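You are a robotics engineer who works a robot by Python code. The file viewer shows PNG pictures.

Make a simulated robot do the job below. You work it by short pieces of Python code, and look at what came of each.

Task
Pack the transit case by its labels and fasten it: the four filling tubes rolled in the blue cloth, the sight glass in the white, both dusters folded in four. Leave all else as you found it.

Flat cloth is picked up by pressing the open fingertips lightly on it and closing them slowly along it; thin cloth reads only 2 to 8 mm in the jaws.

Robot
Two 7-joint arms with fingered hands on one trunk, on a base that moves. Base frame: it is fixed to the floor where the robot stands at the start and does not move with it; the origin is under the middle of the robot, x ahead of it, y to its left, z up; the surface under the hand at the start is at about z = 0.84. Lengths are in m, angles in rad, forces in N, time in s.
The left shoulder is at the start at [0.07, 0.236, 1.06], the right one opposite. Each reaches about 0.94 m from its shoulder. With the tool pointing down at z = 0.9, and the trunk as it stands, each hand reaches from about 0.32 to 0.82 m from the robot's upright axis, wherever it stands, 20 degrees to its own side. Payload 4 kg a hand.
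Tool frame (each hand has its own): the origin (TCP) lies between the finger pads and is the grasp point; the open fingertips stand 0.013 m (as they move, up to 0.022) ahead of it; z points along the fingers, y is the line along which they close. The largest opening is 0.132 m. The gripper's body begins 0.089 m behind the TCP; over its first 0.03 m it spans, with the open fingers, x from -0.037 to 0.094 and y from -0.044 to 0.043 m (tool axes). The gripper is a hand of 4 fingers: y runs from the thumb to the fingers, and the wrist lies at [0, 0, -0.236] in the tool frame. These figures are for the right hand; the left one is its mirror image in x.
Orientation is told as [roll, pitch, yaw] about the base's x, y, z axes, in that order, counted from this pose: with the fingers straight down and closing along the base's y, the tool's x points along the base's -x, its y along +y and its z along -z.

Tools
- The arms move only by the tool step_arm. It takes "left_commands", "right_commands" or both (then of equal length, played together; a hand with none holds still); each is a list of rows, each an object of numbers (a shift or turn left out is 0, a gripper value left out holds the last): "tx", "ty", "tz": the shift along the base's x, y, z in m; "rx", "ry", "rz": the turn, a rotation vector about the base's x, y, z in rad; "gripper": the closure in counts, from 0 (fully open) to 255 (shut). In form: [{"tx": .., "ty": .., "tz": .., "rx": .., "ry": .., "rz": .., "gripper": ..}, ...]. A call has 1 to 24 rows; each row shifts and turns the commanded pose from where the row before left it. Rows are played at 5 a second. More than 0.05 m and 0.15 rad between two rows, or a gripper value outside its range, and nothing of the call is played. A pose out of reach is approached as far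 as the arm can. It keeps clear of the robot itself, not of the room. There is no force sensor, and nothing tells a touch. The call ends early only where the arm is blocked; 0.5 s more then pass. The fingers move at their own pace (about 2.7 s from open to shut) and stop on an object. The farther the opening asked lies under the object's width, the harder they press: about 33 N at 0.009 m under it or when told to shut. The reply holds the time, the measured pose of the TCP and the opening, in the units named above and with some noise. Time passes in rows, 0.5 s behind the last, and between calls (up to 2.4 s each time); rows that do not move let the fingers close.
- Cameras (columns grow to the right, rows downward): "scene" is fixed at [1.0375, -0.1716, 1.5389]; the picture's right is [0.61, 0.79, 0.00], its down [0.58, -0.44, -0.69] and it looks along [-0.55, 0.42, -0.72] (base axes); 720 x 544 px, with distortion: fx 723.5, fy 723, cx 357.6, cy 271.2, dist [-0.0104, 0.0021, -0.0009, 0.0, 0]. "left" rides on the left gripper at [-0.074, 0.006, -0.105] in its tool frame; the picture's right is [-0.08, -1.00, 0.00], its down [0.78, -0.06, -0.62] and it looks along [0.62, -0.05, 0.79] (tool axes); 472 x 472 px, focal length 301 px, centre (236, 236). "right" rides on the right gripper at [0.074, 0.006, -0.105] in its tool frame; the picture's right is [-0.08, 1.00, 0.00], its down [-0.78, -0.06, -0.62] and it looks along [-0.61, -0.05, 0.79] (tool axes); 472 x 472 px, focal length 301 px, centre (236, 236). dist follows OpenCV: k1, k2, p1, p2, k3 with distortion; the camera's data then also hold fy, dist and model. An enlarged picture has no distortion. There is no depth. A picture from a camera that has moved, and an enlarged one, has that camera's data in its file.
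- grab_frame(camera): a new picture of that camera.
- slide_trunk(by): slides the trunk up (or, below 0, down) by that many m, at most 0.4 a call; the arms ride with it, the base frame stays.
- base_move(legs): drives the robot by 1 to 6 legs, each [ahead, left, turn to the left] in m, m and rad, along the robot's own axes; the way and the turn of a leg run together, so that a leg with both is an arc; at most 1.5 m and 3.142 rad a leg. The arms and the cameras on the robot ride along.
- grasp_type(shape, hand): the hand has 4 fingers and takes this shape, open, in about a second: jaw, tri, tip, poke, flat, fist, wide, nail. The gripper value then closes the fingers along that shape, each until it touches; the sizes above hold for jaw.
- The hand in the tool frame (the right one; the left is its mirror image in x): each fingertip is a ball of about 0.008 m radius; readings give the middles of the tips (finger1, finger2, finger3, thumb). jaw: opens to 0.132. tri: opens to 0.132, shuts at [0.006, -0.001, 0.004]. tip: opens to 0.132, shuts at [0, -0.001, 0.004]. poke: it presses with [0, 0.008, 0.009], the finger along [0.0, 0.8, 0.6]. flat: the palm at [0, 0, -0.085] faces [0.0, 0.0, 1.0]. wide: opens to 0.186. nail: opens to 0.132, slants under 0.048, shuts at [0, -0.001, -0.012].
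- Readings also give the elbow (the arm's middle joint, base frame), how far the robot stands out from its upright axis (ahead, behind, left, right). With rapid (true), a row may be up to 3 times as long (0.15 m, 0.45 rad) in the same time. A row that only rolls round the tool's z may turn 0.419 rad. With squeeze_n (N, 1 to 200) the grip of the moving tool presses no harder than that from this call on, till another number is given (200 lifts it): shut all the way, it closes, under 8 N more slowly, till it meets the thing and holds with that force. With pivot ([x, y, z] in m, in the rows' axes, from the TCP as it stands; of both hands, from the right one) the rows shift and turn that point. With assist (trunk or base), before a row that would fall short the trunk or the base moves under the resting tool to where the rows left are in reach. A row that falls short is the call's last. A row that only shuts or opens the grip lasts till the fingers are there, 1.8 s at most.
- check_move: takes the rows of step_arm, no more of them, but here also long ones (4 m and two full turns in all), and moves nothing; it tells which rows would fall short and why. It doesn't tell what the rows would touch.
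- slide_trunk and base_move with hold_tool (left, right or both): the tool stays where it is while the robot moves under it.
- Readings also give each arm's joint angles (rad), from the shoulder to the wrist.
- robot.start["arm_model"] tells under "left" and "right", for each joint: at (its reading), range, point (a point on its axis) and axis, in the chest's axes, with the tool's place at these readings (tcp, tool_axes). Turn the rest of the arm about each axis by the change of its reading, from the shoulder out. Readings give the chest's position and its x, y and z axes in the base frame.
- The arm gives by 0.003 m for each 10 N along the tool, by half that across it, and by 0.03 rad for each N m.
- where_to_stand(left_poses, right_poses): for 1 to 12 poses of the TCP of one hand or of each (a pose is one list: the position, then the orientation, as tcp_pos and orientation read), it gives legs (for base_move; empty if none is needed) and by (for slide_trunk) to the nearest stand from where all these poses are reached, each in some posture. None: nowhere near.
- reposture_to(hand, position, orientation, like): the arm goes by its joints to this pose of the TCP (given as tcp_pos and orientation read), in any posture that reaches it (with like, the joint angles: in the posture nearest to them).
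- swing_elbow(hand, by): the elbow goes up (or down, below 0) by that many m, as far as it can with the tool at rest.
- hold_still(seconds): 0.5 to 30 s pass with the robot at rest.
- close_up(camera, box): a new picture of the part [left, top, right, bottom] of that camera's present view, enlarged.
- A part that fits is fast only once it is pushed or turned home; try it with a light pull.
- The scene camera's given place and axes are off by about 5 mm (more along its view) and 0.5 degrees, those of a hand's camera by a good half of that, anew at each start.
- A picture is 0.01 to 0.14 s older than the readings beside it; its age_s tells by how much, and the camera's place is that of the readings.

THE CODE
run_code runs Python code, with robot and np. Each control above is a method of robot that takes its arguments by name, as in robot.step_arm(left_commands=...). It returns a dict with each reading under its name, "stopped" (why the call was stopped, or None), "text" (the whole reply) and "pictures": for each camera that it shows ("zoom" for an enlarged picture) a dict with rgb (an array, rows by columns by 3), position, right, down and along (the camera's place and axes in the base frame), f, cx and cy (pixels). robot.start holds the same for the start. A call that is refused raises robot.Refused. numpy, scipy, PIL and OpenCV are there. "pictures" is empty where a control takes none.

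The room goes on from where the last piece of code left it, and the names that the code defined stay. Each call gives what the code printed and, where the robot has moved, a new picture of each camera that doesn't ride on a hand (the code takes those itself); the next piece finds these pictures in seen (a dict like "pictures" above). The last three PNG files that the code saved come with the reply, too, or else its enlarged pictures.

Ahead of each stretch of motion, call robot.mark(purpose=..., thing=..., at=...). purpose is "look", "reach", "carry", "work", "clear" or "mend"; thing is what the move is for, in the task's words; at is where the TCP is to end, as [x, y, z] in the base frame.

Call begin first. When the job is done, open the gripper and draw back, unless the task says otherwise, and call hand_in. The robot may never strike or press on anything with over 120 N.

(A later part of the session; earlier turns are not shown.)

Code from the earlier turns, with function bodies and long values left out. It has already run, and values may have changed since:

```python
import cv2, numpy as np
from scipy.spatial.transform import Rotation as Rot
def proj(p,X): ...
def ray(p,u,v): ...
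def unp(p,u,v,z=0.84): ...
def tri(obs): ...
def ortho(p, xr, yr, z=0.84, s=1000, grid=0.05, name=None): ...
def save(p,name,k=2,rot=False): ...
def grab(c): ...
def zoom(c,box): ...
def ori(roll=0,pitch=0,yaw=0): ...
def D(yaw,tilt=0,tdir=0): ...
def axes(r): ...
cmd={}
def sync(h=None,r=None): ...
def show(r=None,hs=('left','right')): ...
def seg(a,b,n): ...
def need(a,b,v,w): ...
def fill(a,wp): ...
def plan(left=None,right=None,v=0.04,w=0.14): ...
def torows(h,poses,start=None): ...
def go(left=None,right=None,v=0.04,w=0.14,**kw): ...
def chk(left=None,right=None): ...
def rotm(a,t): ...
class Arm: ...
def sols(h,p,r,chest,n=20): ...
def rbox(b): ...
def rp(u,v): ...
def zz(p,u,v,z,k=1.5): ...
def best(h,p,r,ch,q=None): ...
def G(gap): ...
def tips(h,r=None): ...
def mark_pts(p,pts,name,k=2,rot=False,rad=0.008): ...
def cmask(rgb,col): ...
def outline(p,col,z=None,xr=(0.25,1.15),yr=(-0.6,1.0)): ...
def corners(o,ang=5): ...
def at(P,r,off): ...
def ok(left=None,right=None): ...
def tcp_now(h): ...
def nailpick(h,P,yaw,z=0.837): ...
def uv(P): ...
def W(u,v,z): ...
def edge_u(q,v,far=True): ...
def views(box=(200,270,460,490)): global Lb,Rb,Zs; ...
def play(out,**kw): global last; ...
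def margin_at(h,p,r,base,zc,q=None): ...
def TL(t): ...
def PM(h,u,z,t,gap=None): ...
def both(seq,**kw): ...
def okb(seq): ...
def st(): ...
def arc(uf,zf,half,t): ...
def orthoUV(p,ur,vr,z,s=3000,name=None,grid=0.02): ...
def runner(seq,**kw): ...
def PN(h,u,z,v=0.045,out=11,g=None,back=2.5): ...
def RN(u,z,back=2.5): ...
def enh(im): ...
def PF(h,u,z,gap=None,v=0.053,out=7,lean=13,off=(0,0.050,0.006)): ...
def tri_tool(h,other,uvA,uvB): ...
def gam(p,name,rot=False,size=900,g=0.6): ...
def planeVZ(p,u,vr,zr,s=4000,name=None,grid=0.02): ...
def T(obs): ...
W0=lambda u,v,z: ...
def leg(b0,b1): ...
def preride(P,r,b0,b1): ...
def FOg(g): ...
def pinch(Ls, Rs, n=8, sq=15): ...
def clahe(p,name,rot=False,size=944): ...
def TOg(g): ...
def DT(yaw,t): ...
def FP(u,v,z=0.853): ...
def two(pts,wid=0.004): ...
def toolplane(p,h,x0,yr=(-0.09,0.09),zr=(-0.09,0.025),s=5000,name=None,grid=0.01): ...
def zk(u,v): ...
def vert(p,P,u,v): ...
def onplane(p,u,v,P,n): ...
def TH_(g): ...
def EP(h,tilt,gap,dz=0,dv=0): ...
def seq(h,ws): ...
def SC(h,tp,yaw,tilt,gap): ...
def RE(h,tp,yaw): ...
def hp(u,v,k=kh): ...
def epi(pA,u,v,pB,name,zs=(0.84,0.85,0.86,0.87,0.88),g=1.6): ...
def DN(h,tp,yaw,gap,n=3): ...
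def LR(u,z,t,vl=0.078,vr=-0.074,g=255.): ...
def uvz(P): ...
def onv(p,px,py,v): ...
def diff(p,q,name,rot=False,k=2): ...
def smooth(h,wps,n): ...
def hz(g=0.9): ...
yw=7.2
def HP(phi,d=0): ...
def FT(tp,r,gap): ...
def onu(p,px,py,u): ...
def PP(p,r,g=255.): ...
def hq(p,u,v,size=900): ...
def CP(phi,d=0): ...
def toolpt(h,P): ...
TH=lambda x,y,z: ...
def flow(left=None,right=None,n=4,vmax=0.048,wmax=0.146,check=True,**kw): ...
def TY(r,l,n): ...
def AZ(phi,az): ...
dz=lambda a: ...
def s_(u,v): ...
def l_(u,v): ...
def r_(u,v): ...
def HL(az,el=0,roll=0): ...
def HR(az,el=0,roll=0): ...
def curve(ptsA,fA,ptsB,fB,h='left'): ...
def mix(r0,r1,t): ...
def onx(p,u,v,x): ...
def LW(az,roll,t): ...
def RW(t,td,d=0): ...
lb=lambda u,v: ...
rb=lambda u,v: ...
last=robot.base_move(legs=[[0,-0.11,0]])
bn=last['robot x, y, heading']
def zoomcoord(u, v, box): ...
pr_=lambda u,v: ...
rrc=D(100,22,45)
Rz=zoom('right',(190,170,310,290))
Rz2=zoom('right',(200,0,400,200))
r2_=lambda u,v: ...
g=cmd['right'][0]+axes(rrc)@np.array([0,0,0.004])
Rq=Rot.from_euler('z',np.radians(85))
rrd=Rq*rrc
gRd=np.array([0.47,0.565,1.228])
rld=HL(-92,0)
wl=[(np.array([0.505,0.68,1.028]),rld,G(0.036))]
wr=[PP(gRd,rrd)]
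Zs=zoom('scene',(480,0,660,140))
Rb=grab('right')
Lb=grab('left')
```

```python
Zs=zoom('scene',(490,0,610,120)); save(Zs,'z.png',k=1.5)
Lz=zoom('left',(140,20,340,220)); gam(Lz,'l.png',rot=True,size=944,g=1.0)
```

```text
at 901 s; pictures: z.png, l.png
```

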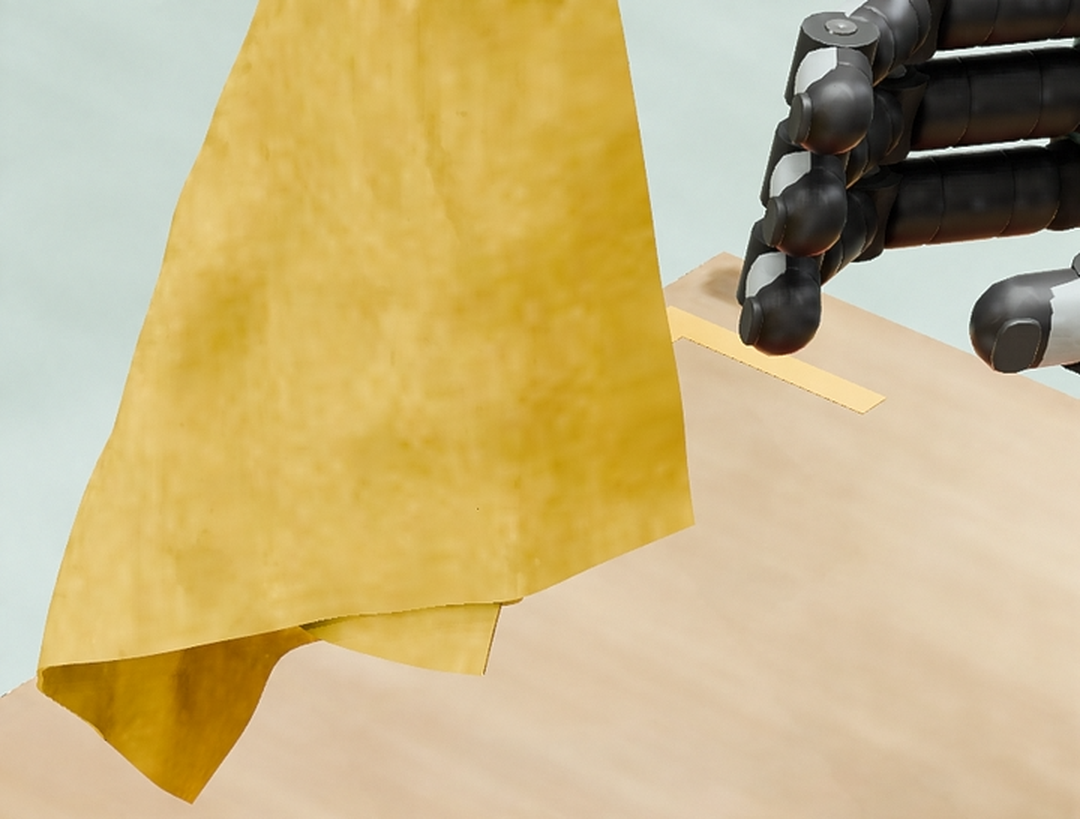

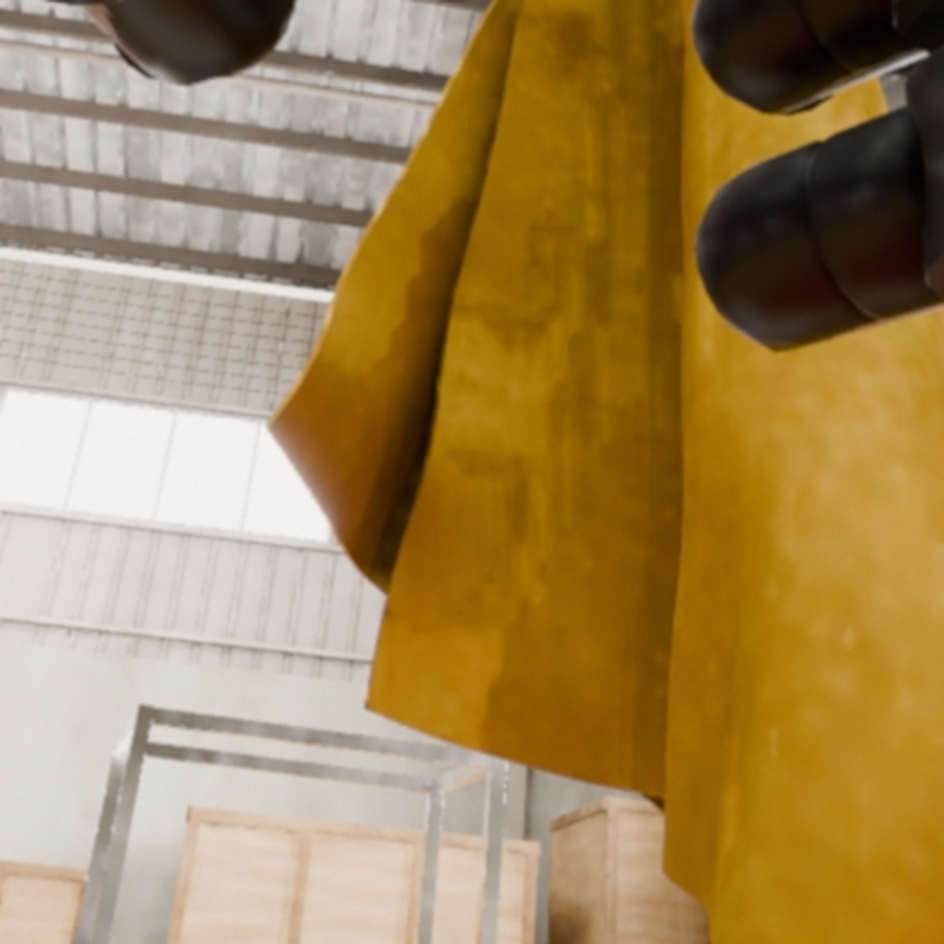

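```python
print('b'); Pb=T([s_(694,523),l_(269,424)])
print('d'); Pd=T([s_(485,674),l_(367,708)])
print('up'); _=curve([(315,350),(335,285),(385,200),(440,100)],l_,[(694,523),(680,380),(655,235),(635,100),(620,0)],s_)
print('side'); _=curve([(300,478),(340,540),(385,592)],l_,[(694,523),(610,560),(525,597),(430,606),(300,626)],s_)
print('d bottom'); _=curve([(450,742),(550,773),(660,797)],l_,[(485,674),(420,668),(360,653),(300,630)],s_)
print(np.linalg.norm(Pb-gRd),np.linalg.norm(Pd-gRd))
```

```text
b
[0.5332 0.5744 1.0206] [ 0.216  -0.4071] [0.0014 0.0014]
d
[0.5155 0.5423 0.9894] [ 0.1944 -0.4367] [0.0012 0.0012]
up
(315, 350) [686. 440.] [0.5272 0.575  1.0337] tool [ 0.0074 -0.0283  0.106 ] 0.0003
(335, 285) [681. 388.] [0.5263 0.5705 1.0464] tool [ 0.0201 -0.0275  0.1105] 0.0001
(385, 200) [666. 296.] [0.5204 0.5673 1.064 ] tool [ 0.0377 -0.0217  0.1139] 0.0002
(440, 100) [647. 178.] [0.5132 0.5633 1.0867] tool [ 0.0603 -0.0146  0.1181] 0.0002
side
(300, 478) [694. 523.] [0.5251 0.5872 1.0105] tool [-0.0158 -0.0258  0.0939] 0.0001
(340, 540) [382. 613.] [0.5268 0.4923 1.0269] tool [ 0.0007 -0.0307  0.1887] 0.0
(385, 592) [628. 552.] [0.5115 0.5871 0.9971] tool [-0.0293 -0.0123  0.0944] 0.0
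d bottom
(450, 742) [392. 661.] [0.5015 0.5311 0.9884] tool [-0.0379 -0.0042  0.1508] 0.0
(550, 773) [325. 640.] [0.4853 0.5296 0.9856] tool [-0.0407  0.012   0.1528] 0.0
(660, 797) [300. 630.] [0.4705 0.5381 0.9804] tool [-0.046   0.027   0.1449] 0.0028
0.21706470470172698 0.24389797517492798
at 901 s; pictures: none, as the robot has not moved
```

```python
print([unp(Zs,525/1.5,597/1.5,z).round(3) for z in (1.0,1.008,1.015)])
pp=np.array([0.5215,0.557,1.032]); rle=HL(-113,-10); zl=axes(rle)[:,2]
rle=Rot.from_rotvec(zl*np.radians(10))*rle; print(axes(rle).round(2).T)
wl=[PP(pp-0.055*zl+[0.004,0,0],rle,G(0.03)),PP(pp+[0.003,-0.001,0],rle,G(0.026))]
print(ok(wl,None),margin_at('left',pp,rle,bn,1.33,np.array(last['left_joint angles'])))
```

```text
[array([0.513, 0.554, 1.   ]), array([0.521, 0.543, 1.008]), array([0.528, 0.534, 1.015])]
[[-0.23 -0.09  0.97]
 [-0.89  0.41 -0.17]
 [-0.38 -0.91 -0.17]]
left hand would fall short: row 1, 2 (row 1: the arm is stretched; short by 0.016 m and 0.087 rad; the last pose is in reach with the trunk moved by - (array([ 1.2599, -0.1307, -1.9039,  0.4535,  0.002 ,  1.4128, -0.5609]), np.float64(-0.01605962785868853))
at 901 s; pictures: scene
```

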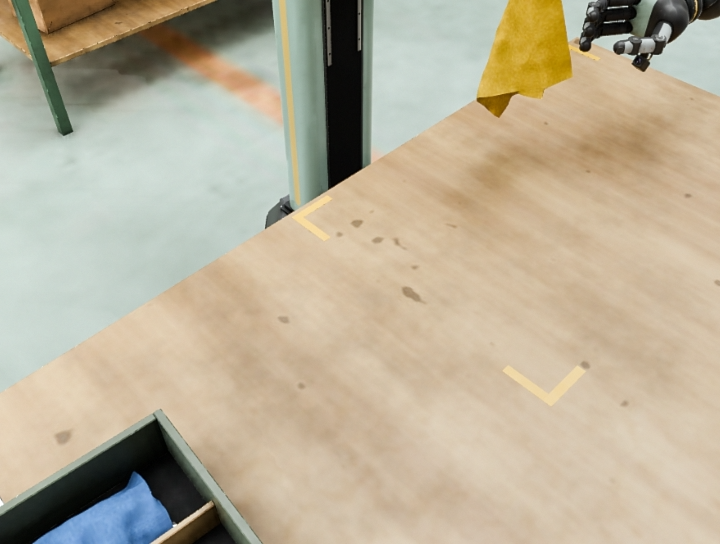

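```python
dsh=np.array([-0.055,0.025,0.0]); gRe=gRd+dsh; pp2=pp+dsh
wl=[PP(pp2-0.06*zl+[0.006,0,0],rle,G(0.03))]; wl_in=[PP(pp2+[0.003,-0.001,0],rle,G(0.026))]
print(ok(wl+wl_in,[PP(gRe,rrd)]*2),margin_at('left',pp2,rle,bn,1.33,np.array(last['left_joint angles']))[1])
robot.mark(purpose='mend',thing='yellow duster second corner',at=[float(x) for x in pp2])
flow(wl,[PP(gRe,rrd)],n=9)
show()
Zs=zoom('scene',(490,0,610,100)); save(Zs,'z.png',k=1.5)
Lz=zoom('left',(140,60,340,260)); gam(Lz,'l.png',rot=True,size=944,g=1.0)
Rb=grab('right'); save(Rb,'r.png',rot=True)
print((proj(Zs,Pb+dsh)*1.5).round(0),((472-proj(Lz,Pb+dsh))*2).round(0))
```

```text
True 0.4437272565033887
t 903.7 stopped None
  left [0.4959 0.6436 1.0428] [-44.5  75.8  21.7] gap 0.0311 err [-0.0012  0.0036 -0.0003] q [1.328, 0.101, -1.78, 0.723, -0.602, 1.365, -1.107]
  right [0.417  0.5907 1.2361] [ -18.4  -12.3 -173.3] gap 0.0002 err [0.001  0.0018 0.0044] q [2.409, 0.675, -2.161, 1.794, -1.173, 0.941, -1.948]
[573. 433.] [490. 535.]
at 905 s; pictures: scene, z.png, l.png, r.png
```

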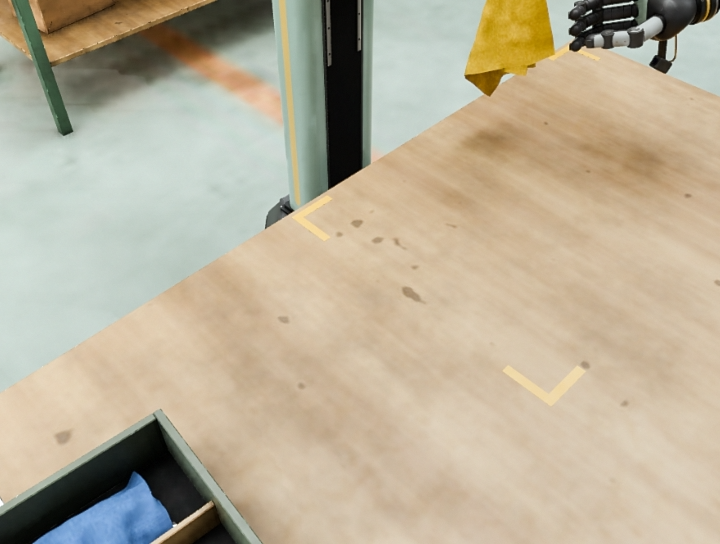

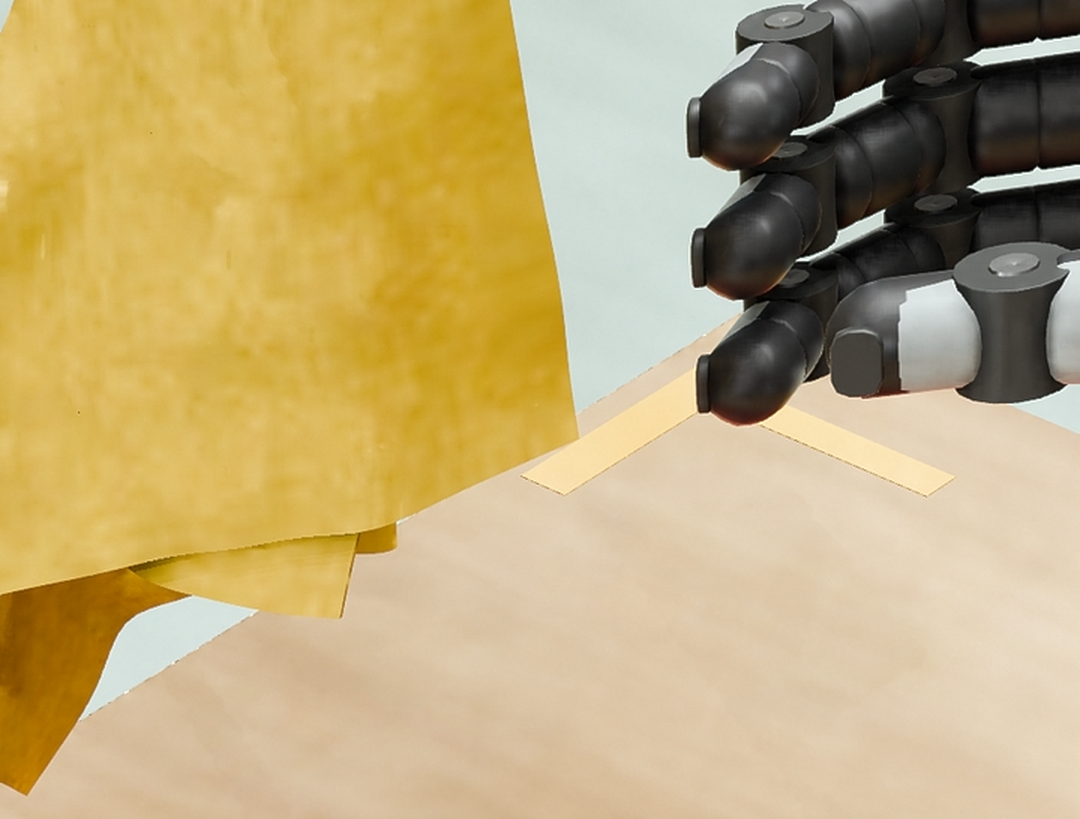

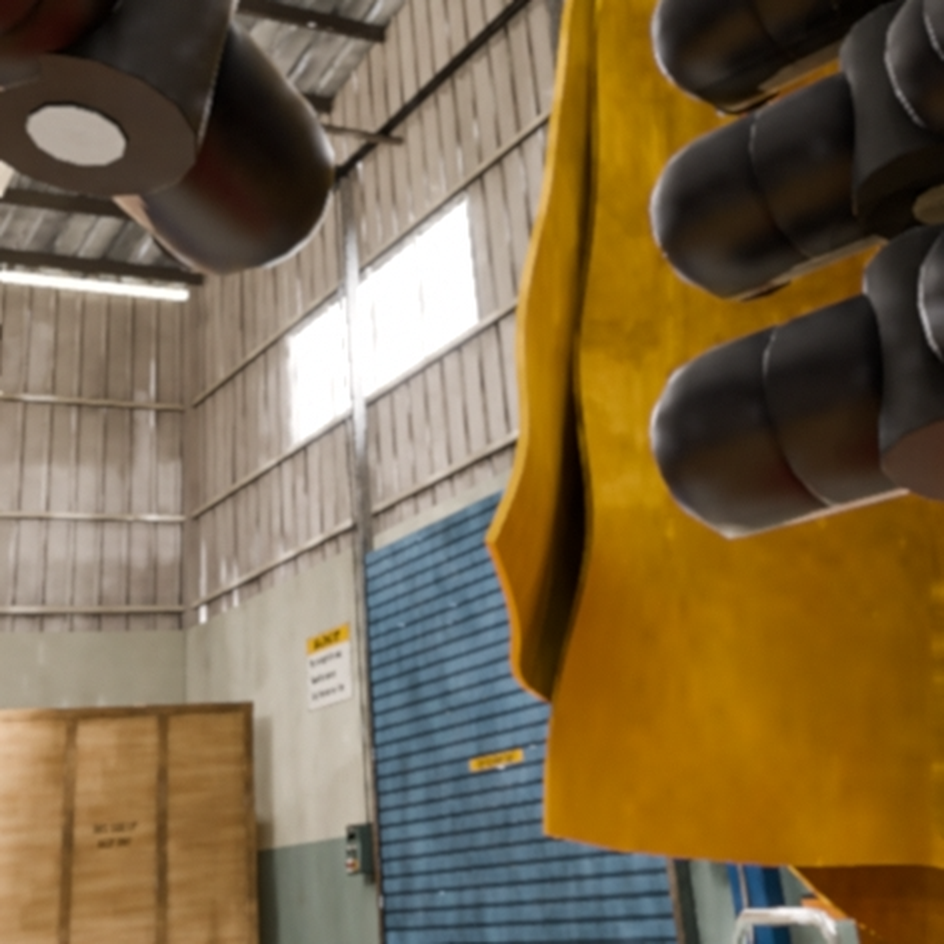

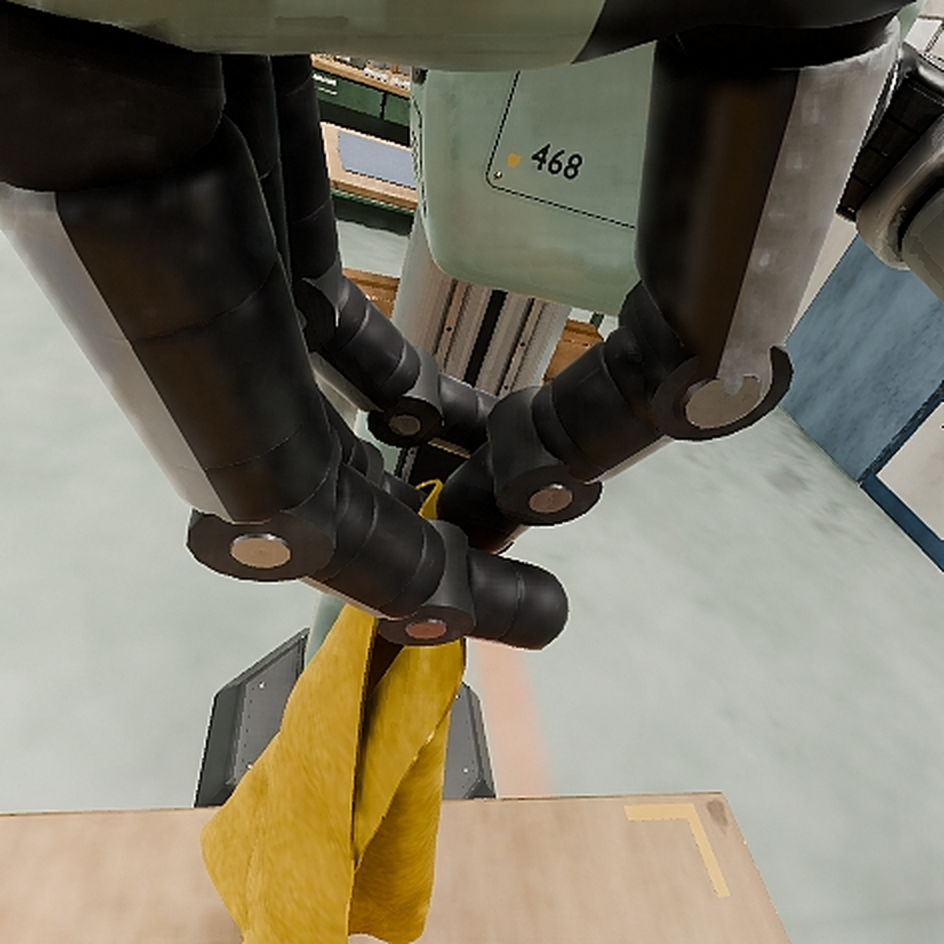

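```python
X=T([s_(579,439),l_(488,541)]); print(toolpt('left',X))
flow([PP(pp2+[0.002,-0.003,0],rle,G(0.026))],None,n=6)
show(hs=('left',))
Zs=zoom('scene',(490,0,610,100)); save(Zs,'z.png',k=1.5)
Lz=zoom('left',(140,110,340,310)); gam(Lz,'l.png',rot=True,size=944,g=0.7)
Rz=zoom('right',(200,0,400,200)); gam(Rz,'r.png',rot=True,size=944,g=1.0)
```

```text
[0.4791 0.6004 1.0196] [ 0.1656 -0.3745] [0.0001 0.0001]
[-0.0148  0.0013  0.0497]
t 906.7 stopped None
  left [0.4665 0.5842 1.0339] [-44.4  75.7  21.8] gap 0.027 err [-0.0035  0.0016  0.0012] q [1.274, 0.075, -1.691, 0.833, -0.613, 1.192, -1.091]
at 907 s; pictures: scene, z.png, l.png, r.png
```

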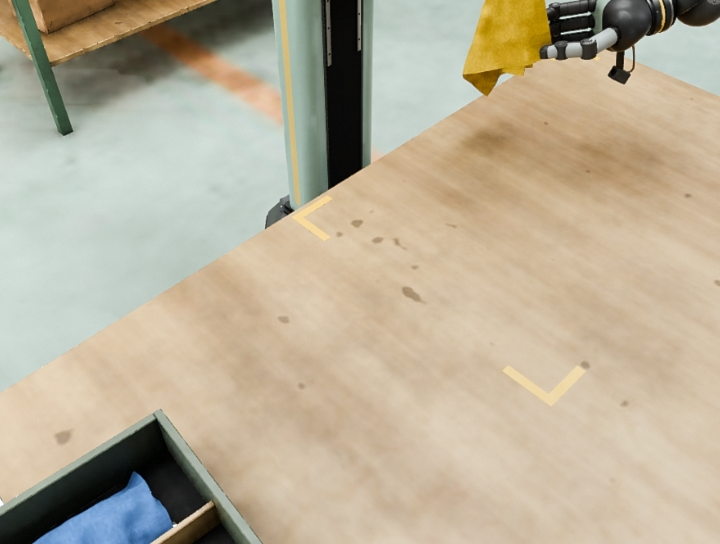

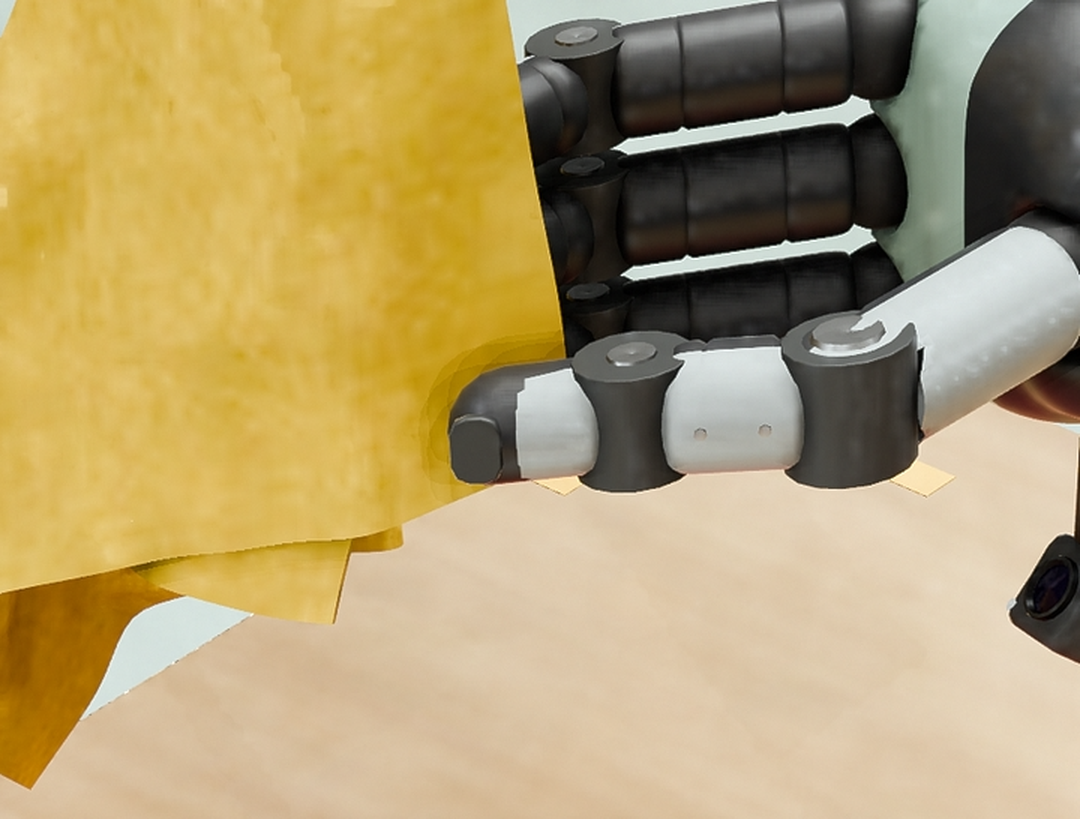

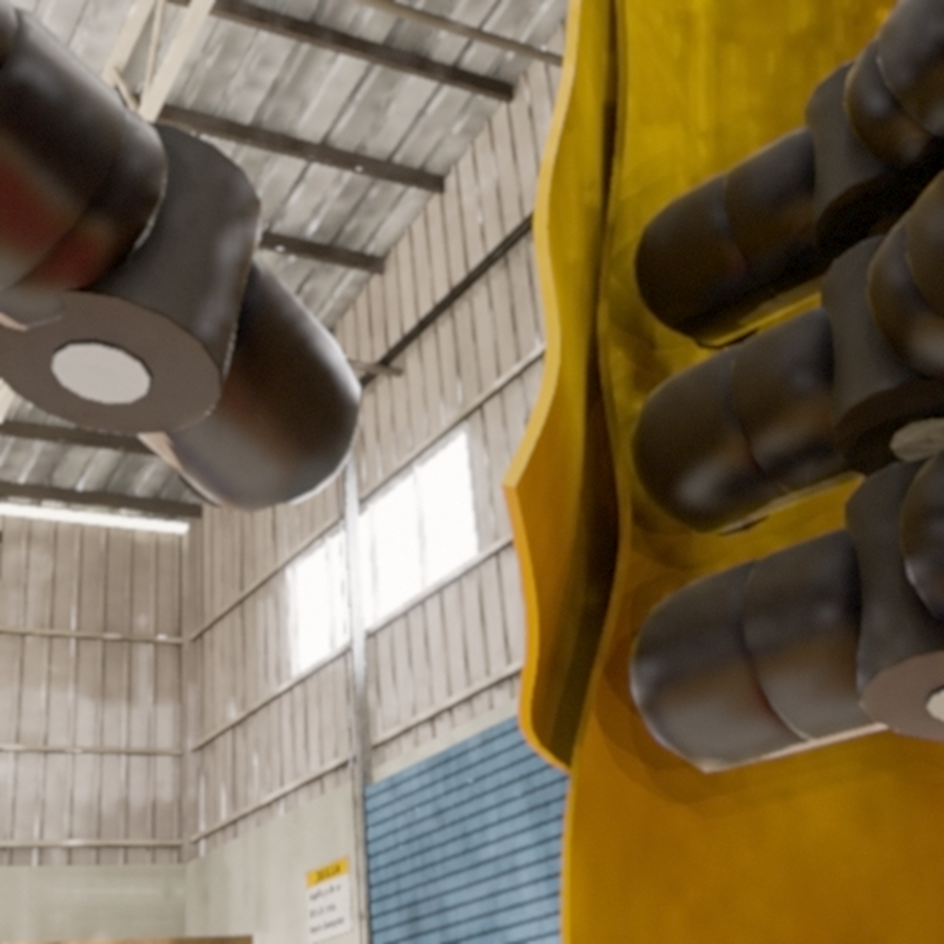

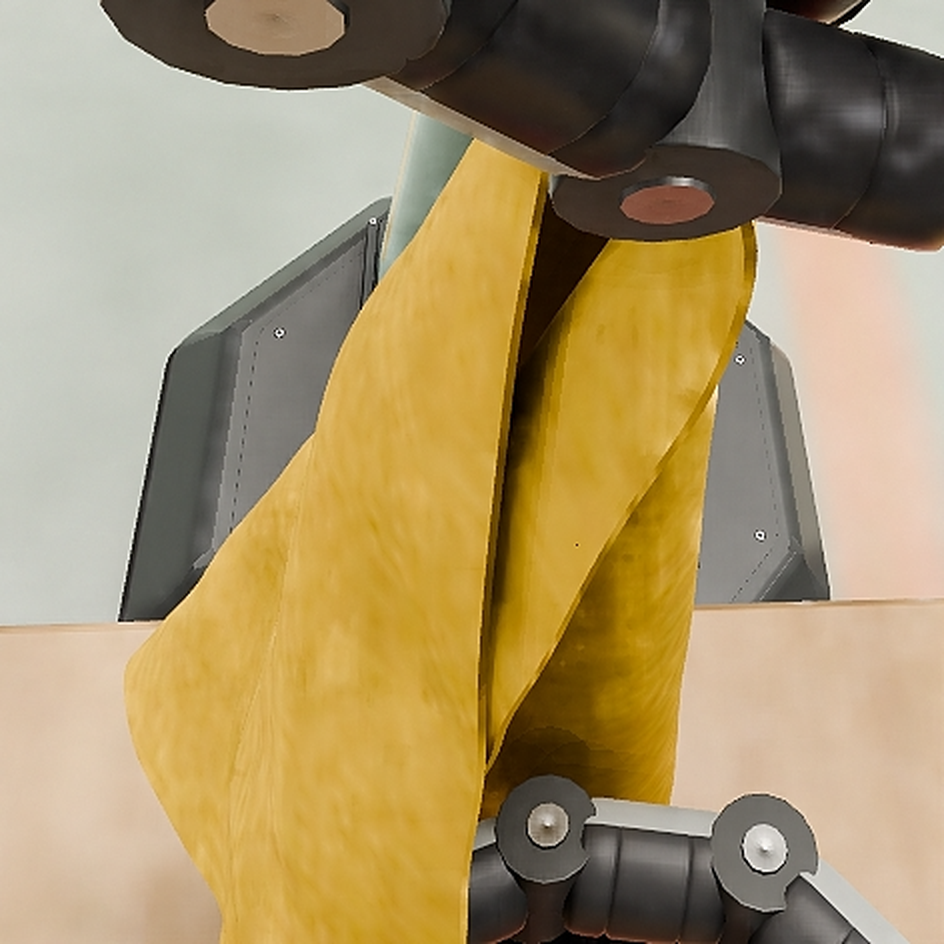

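```python
A=axes(rle); p1=cmd['left'][0]+0.005*A[:,1]+0.002*A[:,0]-0.001*A[:,2]
play({'left':seq('left',[((p1,rle,255.),4),((p1,rle,255.),2)])},squeeze_n=15)
show(hs=('left',))
Zs=zoom('scene',(490,0,610,100)); save(Zs,'z.png',k=1.5)
Lz=zoom('left',(140,110,340,310)); gam(Lz,'l.png',rot=True,size=944,g=0.7)
pinL=lambda h:np.array(last[h+'_tcp_pos'])+axes(ori(*last[h+'_orientation']))@np.array([0,0,0.004])
print(pinL('left'),pinL('right'),np.linalg.norm(pinL('left')-pinL('right')))
```

```text
t 908.6 stopped None
  left [0.4643 0.5873 1.0343] [-44.4  75.7  21.8] gap 0.0 err [-0.0012  0.0019  0.0003] q [1.269, 0.103, -1.676, 0.878, -0.621, 1.168, -1.093]
[0.4628 0.5837 1.0336] [0.416  0.5918 1.2324] 0.20437183349444996
at 910 s; pictures: scene, z.png, l.png
```

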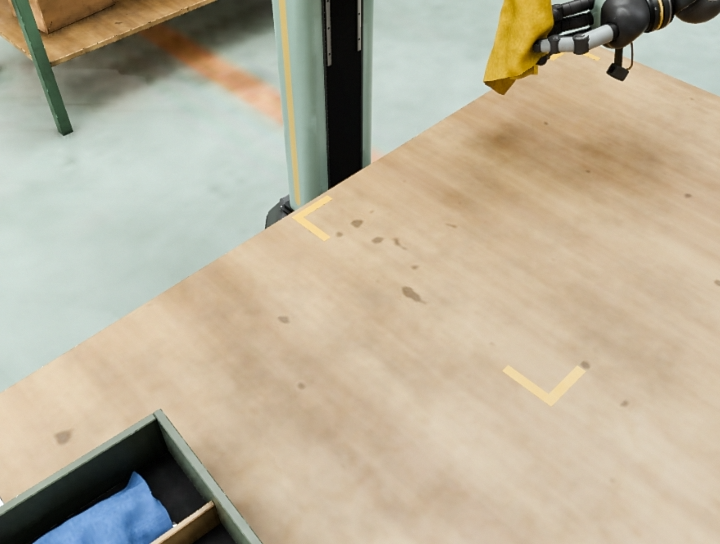

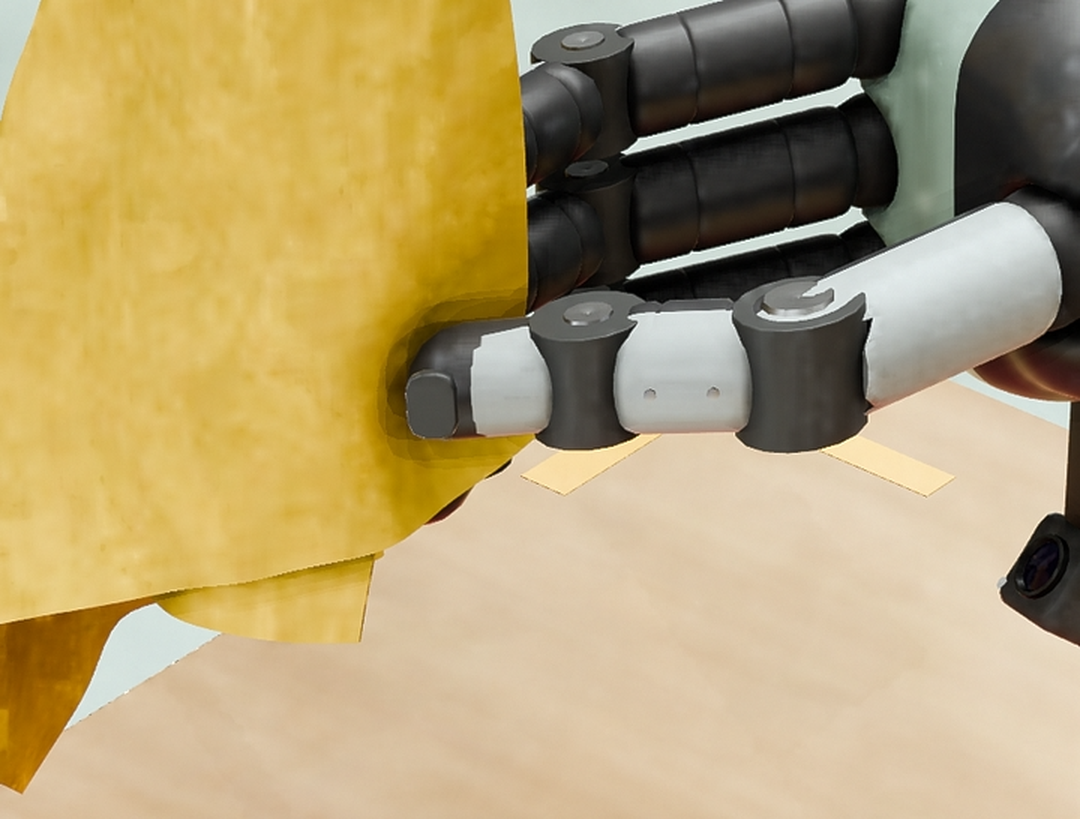

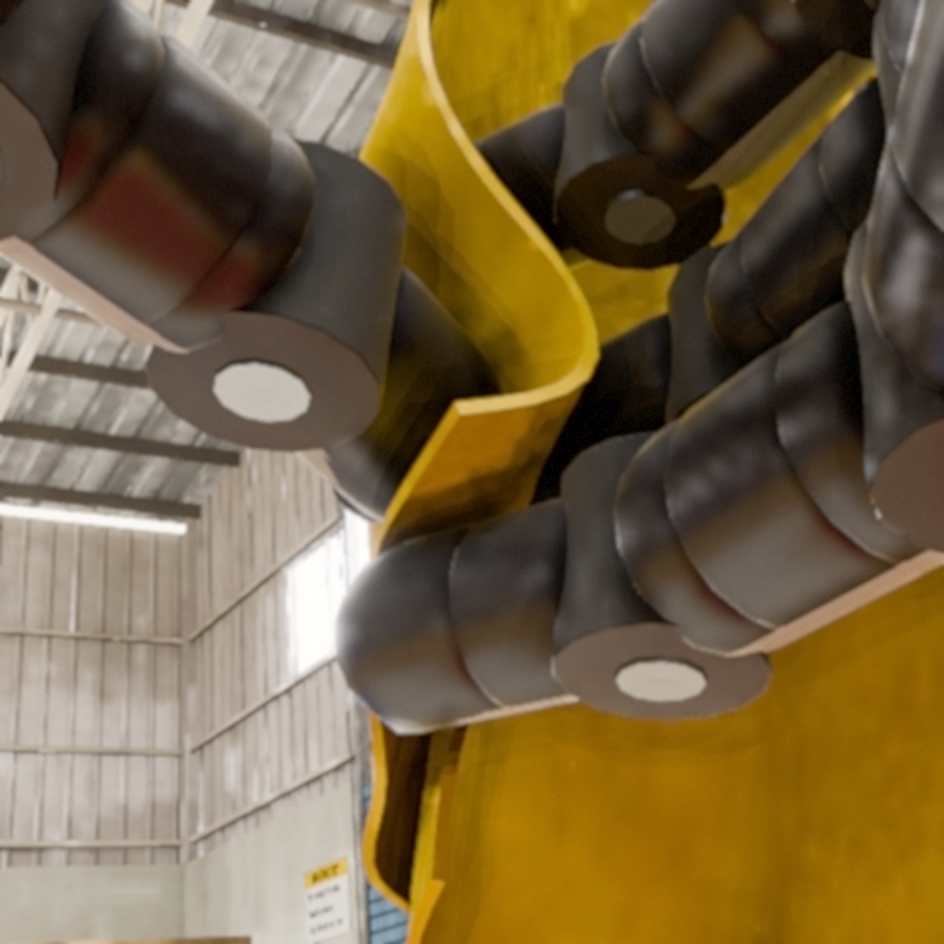

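```python
def RM(az,roll,t): return D(180-(az+roll)+yw,t,-az+yw)      # mirror of LW for the right hand
def LM(t,td,d=0): return D(90+yw-d,t,-td+yw)                # mirror of RW for the left hand
bw=list(W(-0.55,-0.092,0)[:2])+[np.radians(yw)]
qR=np.array([2.0,0.87,-2.19,2.18,-0.17,0.0,-2.7])
tests=[('right',W(0.10,-0.19,1.085),RM(-68,25,50)),('right',W(0.0,-0.19,0.99),RM(-65,35,48)),('right',W(-0.083,-0.19,0.928),RM(-65,45,46)),
       ('left',W(0.10,0.012,1.085),LM(22,70)),('left',W(-0.083,0.012,0.928),LM(25,40))]
for h,P,r in tests: print(h,round(float(margin_at(h,P,r,bw,1.33,qR if h=='right' else None)[1]),2))
gL0=cmd['left'][0]+axes(rle)@np.array([0,0,0.004]); gR0=gRe.copy()
gL1=W(0.22,-0.106,1.125); gR1=W(0.22,-0.306,1.125); rl1=LM(22,72); rr1=RM(-68,25,50)
wl=[];wr=[]
for t in (0.25,0.5,0.75,1.0):
    gr=gR0+(gR1-gR0)*t; d=(gL0-gR0)*(1-t)+(gL1-gR1)*t; d=d/np.linalg.norm(d)*0.198
    wl.append(PP(gr+d,mix(rle,rl1,t))); wr.append(PP(gr,mix(rrd,rr1,t)))
    print((gr+d).round(3),gr.round(3))
print(ok(wl,wr))
```

```text
right 0.16
right 0.2
right 0.23
left 0.37
left 0.36
[0.481 0.667 1.016] [0.442 0.611 1.202]
[0.487 0.77  1.035] [0.47  0.633 1.176]
[0.489 0.842 1.088] [0.497 0.654 1.151]
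[0.5   0.872 1.125] [0.524 0.675 1.125]
True
at 911 s; pictures: scene
```

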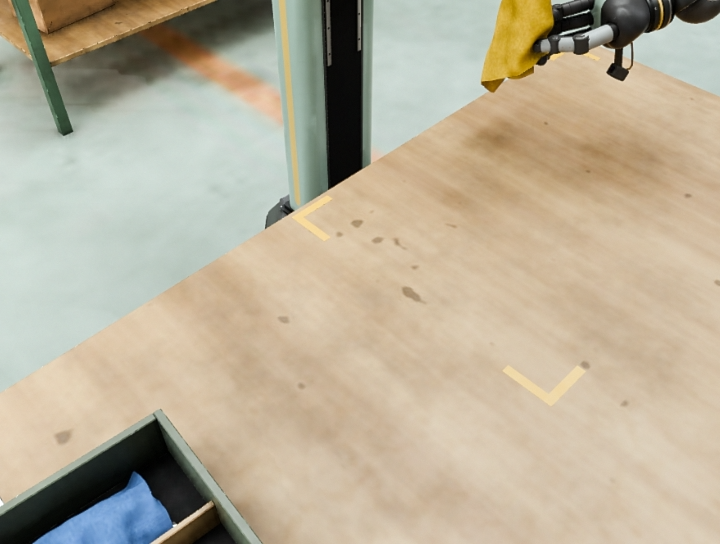

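```python
robot.mark(purpose='mend',thing='yellow duster',at=[float(x) for x in gL1])
flow(wl,wr,n=16)
show()
Zs=zoom('scene',(520,0,720,150)); save(Zs,'z.png',k=1.5)
Rb=grab('right'); save(Rb,'r.png',rot=False); Lb=grab('left'); save(Lb,'l.png',rot=True)
```

```text
t 915.1 stopped None
  left [0.4972 0.875  1.1284] [-7.1 21.  95.7] gap 0.0 err [-0.0018  0.002  -0.0003] q [1.792, 0.67, -1.621, 1.658, -1.257, 0.271, -0.51]
  right [0.5235 0.6777 1.1317] [ -26.8   44.3 -140.7] gap 0.0002 err [-0.0002  0.0055  0.0041] q [2.002, 0.92, -2.166, 1.92, -0.363, 0.281, -2.738]
at 917 s; pictures: scene, z.png, r.png, l.png
```

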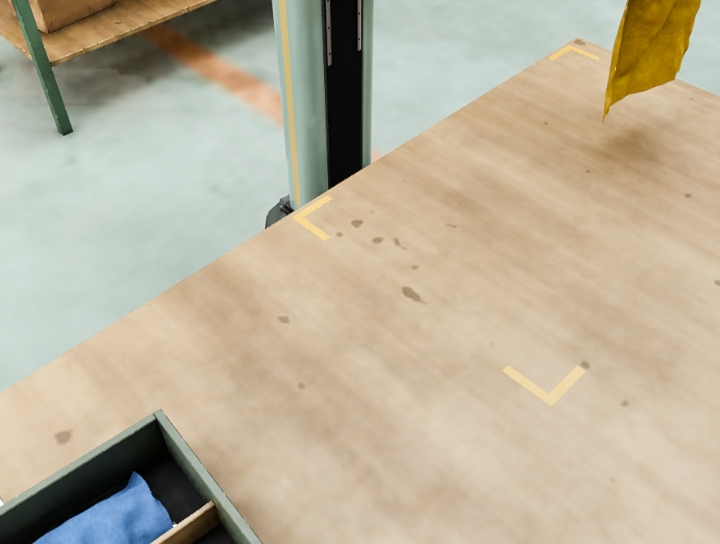

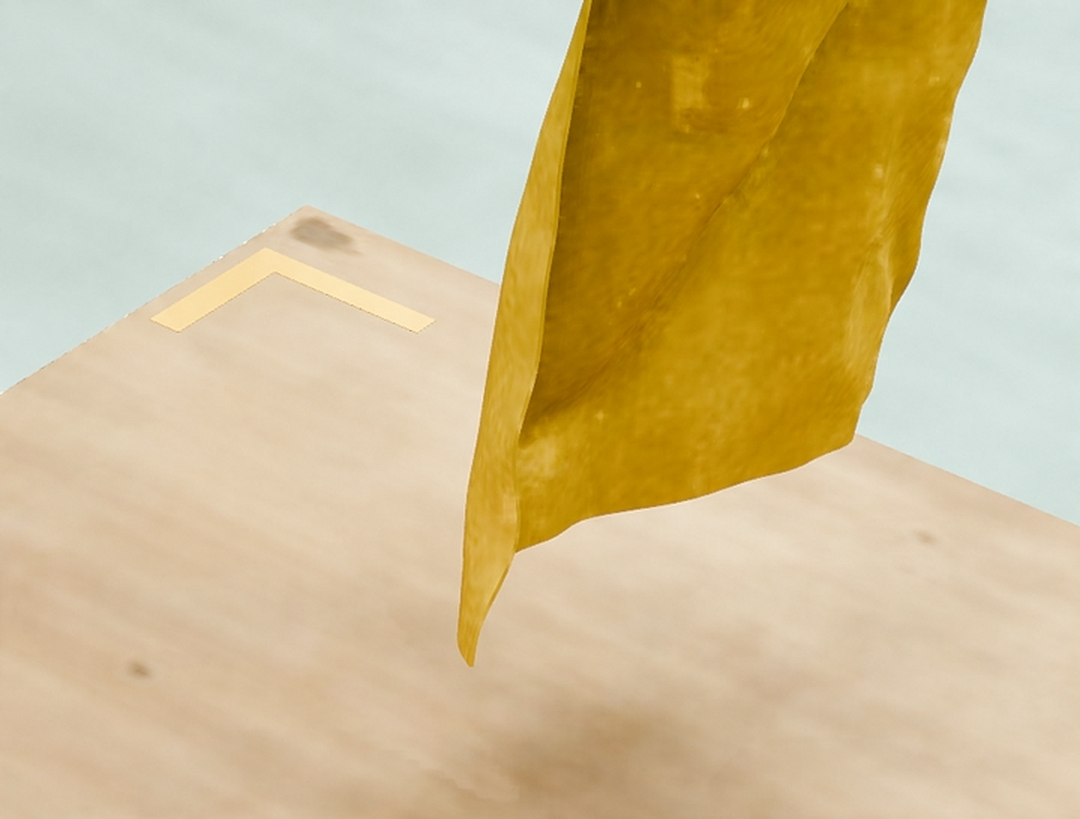

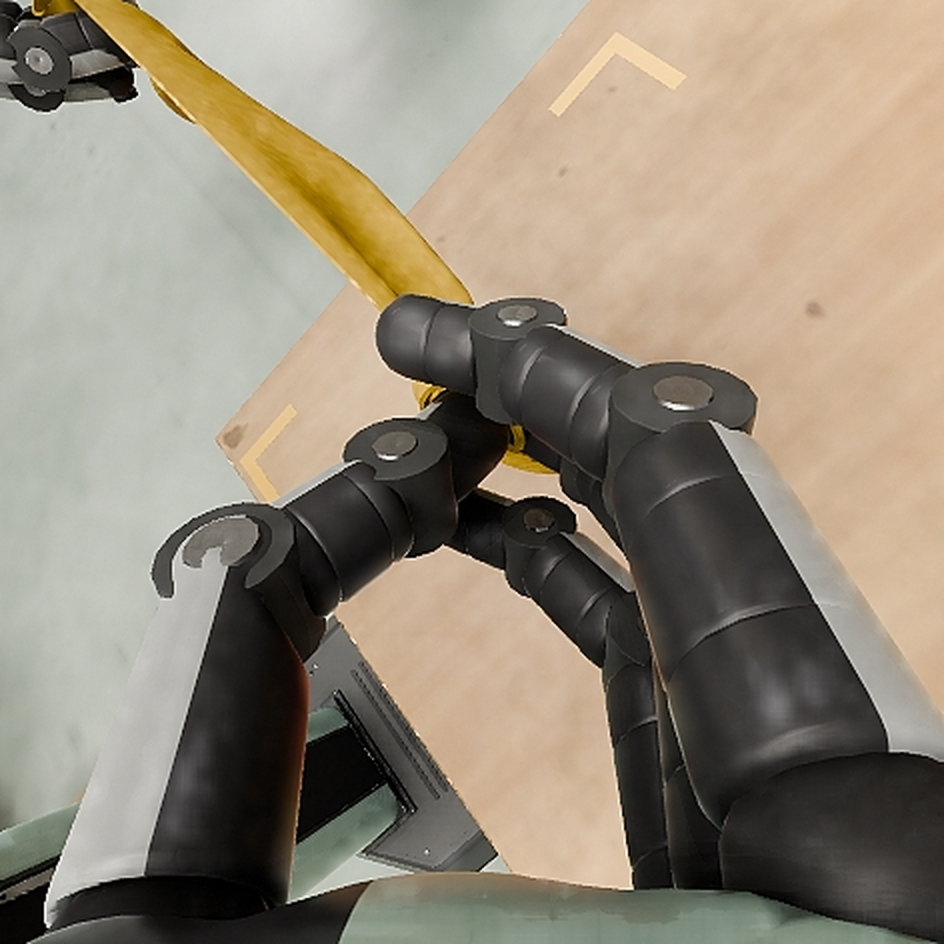

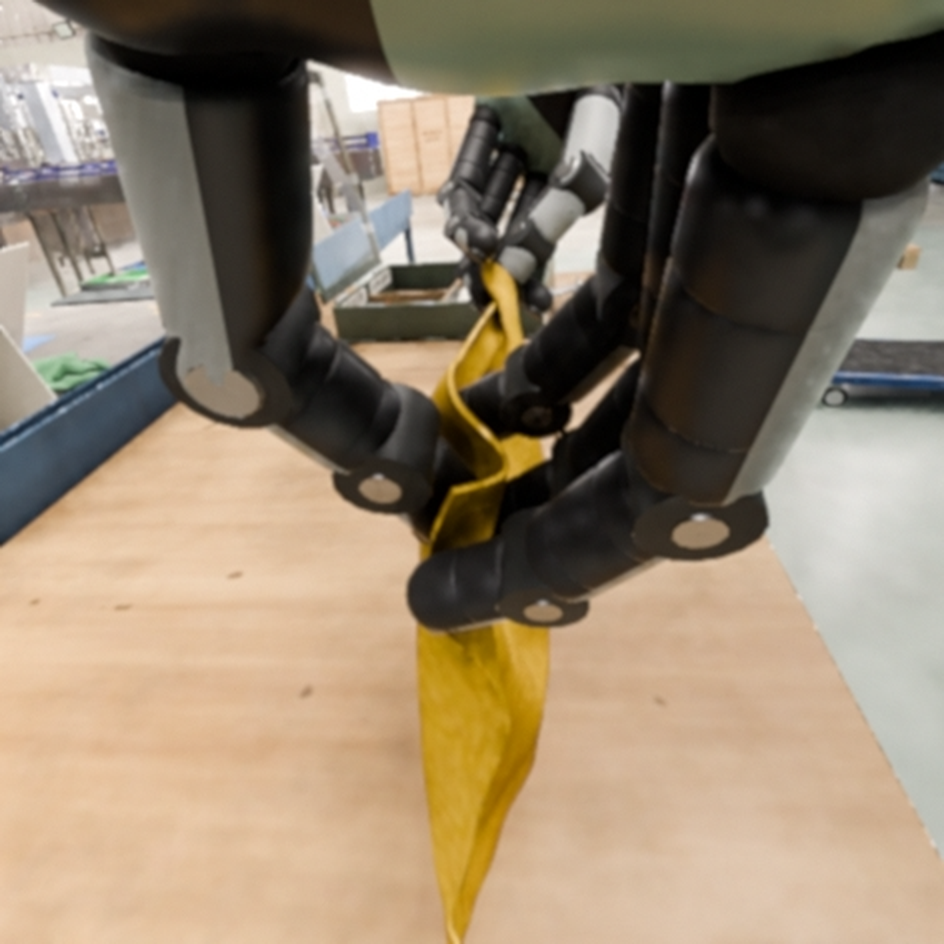

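```python
lg=leg(last['robot x, y, heading'],bw); print(lg)
robot.mark(purpose='work',thing='yellow duster',at=[float(x) for x in W(-0.08,-0.193,0.928)])
last=robot.base_move(legs=[lg]); sync(); cmd['left'][2]=255.; cmd['right'][2]=255.
print(uv(np.r_[last['robot x, y, heading'][:2],0]),uvz(cmd['left'][0]),uvz(cmd['right'][0]))
vL,vR=0.010,-0.198
wl=[PP(W(0.102,vL,1.088),LM(22,70))]; wr=[PP(W(0.102,vR,1.085),RM(-68,25,50))]
wl2=[PP(W(0.082,vL,1.061),LM(22,68)),PP(W(0.003,vL,0.991),LM(24,55)),PP(W(-0.068,vL,0.938),LM(25,40))]
wr2=[PP(W(0.082,vR,1.058),RM(-68,26,50)),PP(W(0.003,vR,0.988),RM(-65,35,48)),PP(W(-0.068,vR,0.935),RM(-65,45,46))]
print(ok(wl+wl2,wr+wr2))
flow(wl,wr,n=7)
flow(wl2,wr2,n=14)
show()
Zs=zoom('scene',(470,0,650,130)); save(Zs,'z.png',k=1.5)
Rb=grab('right'); save(Rb,'r.png',rot=False); Lb=grab('left'); save(Lb,'l.png',rot=True)
```

```text
[-0.17509061676059728, 0.11984546436130217, -0.001336293856408266]
[-0.5521 -0.0968] [0.0427 0.0141 1.1282] [ 0.0438 -0.1857  1.1315]
True
t 924.5 stopped None
  left [0.1993 0.9518 0.9404] [-19.8  15.8  94.1] gap 0.0 err [ 0.0016 -0.0017 -0.0012] q [1.452, 0.799, -1.808, 2.147, -0.944, -0.48, -0.389]
  right [0.2244 0.7432 0.9372] [ -36.7   30.5 -162.9] gap 0.0002 err [ 0.0001 -0.0003 -0.0006] q [1.557, 1.026, -2.215, 2.086, -0.187, -0.094, -2.697]
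at 924 s; pictures: scene, z.png, r.png, l.png
```

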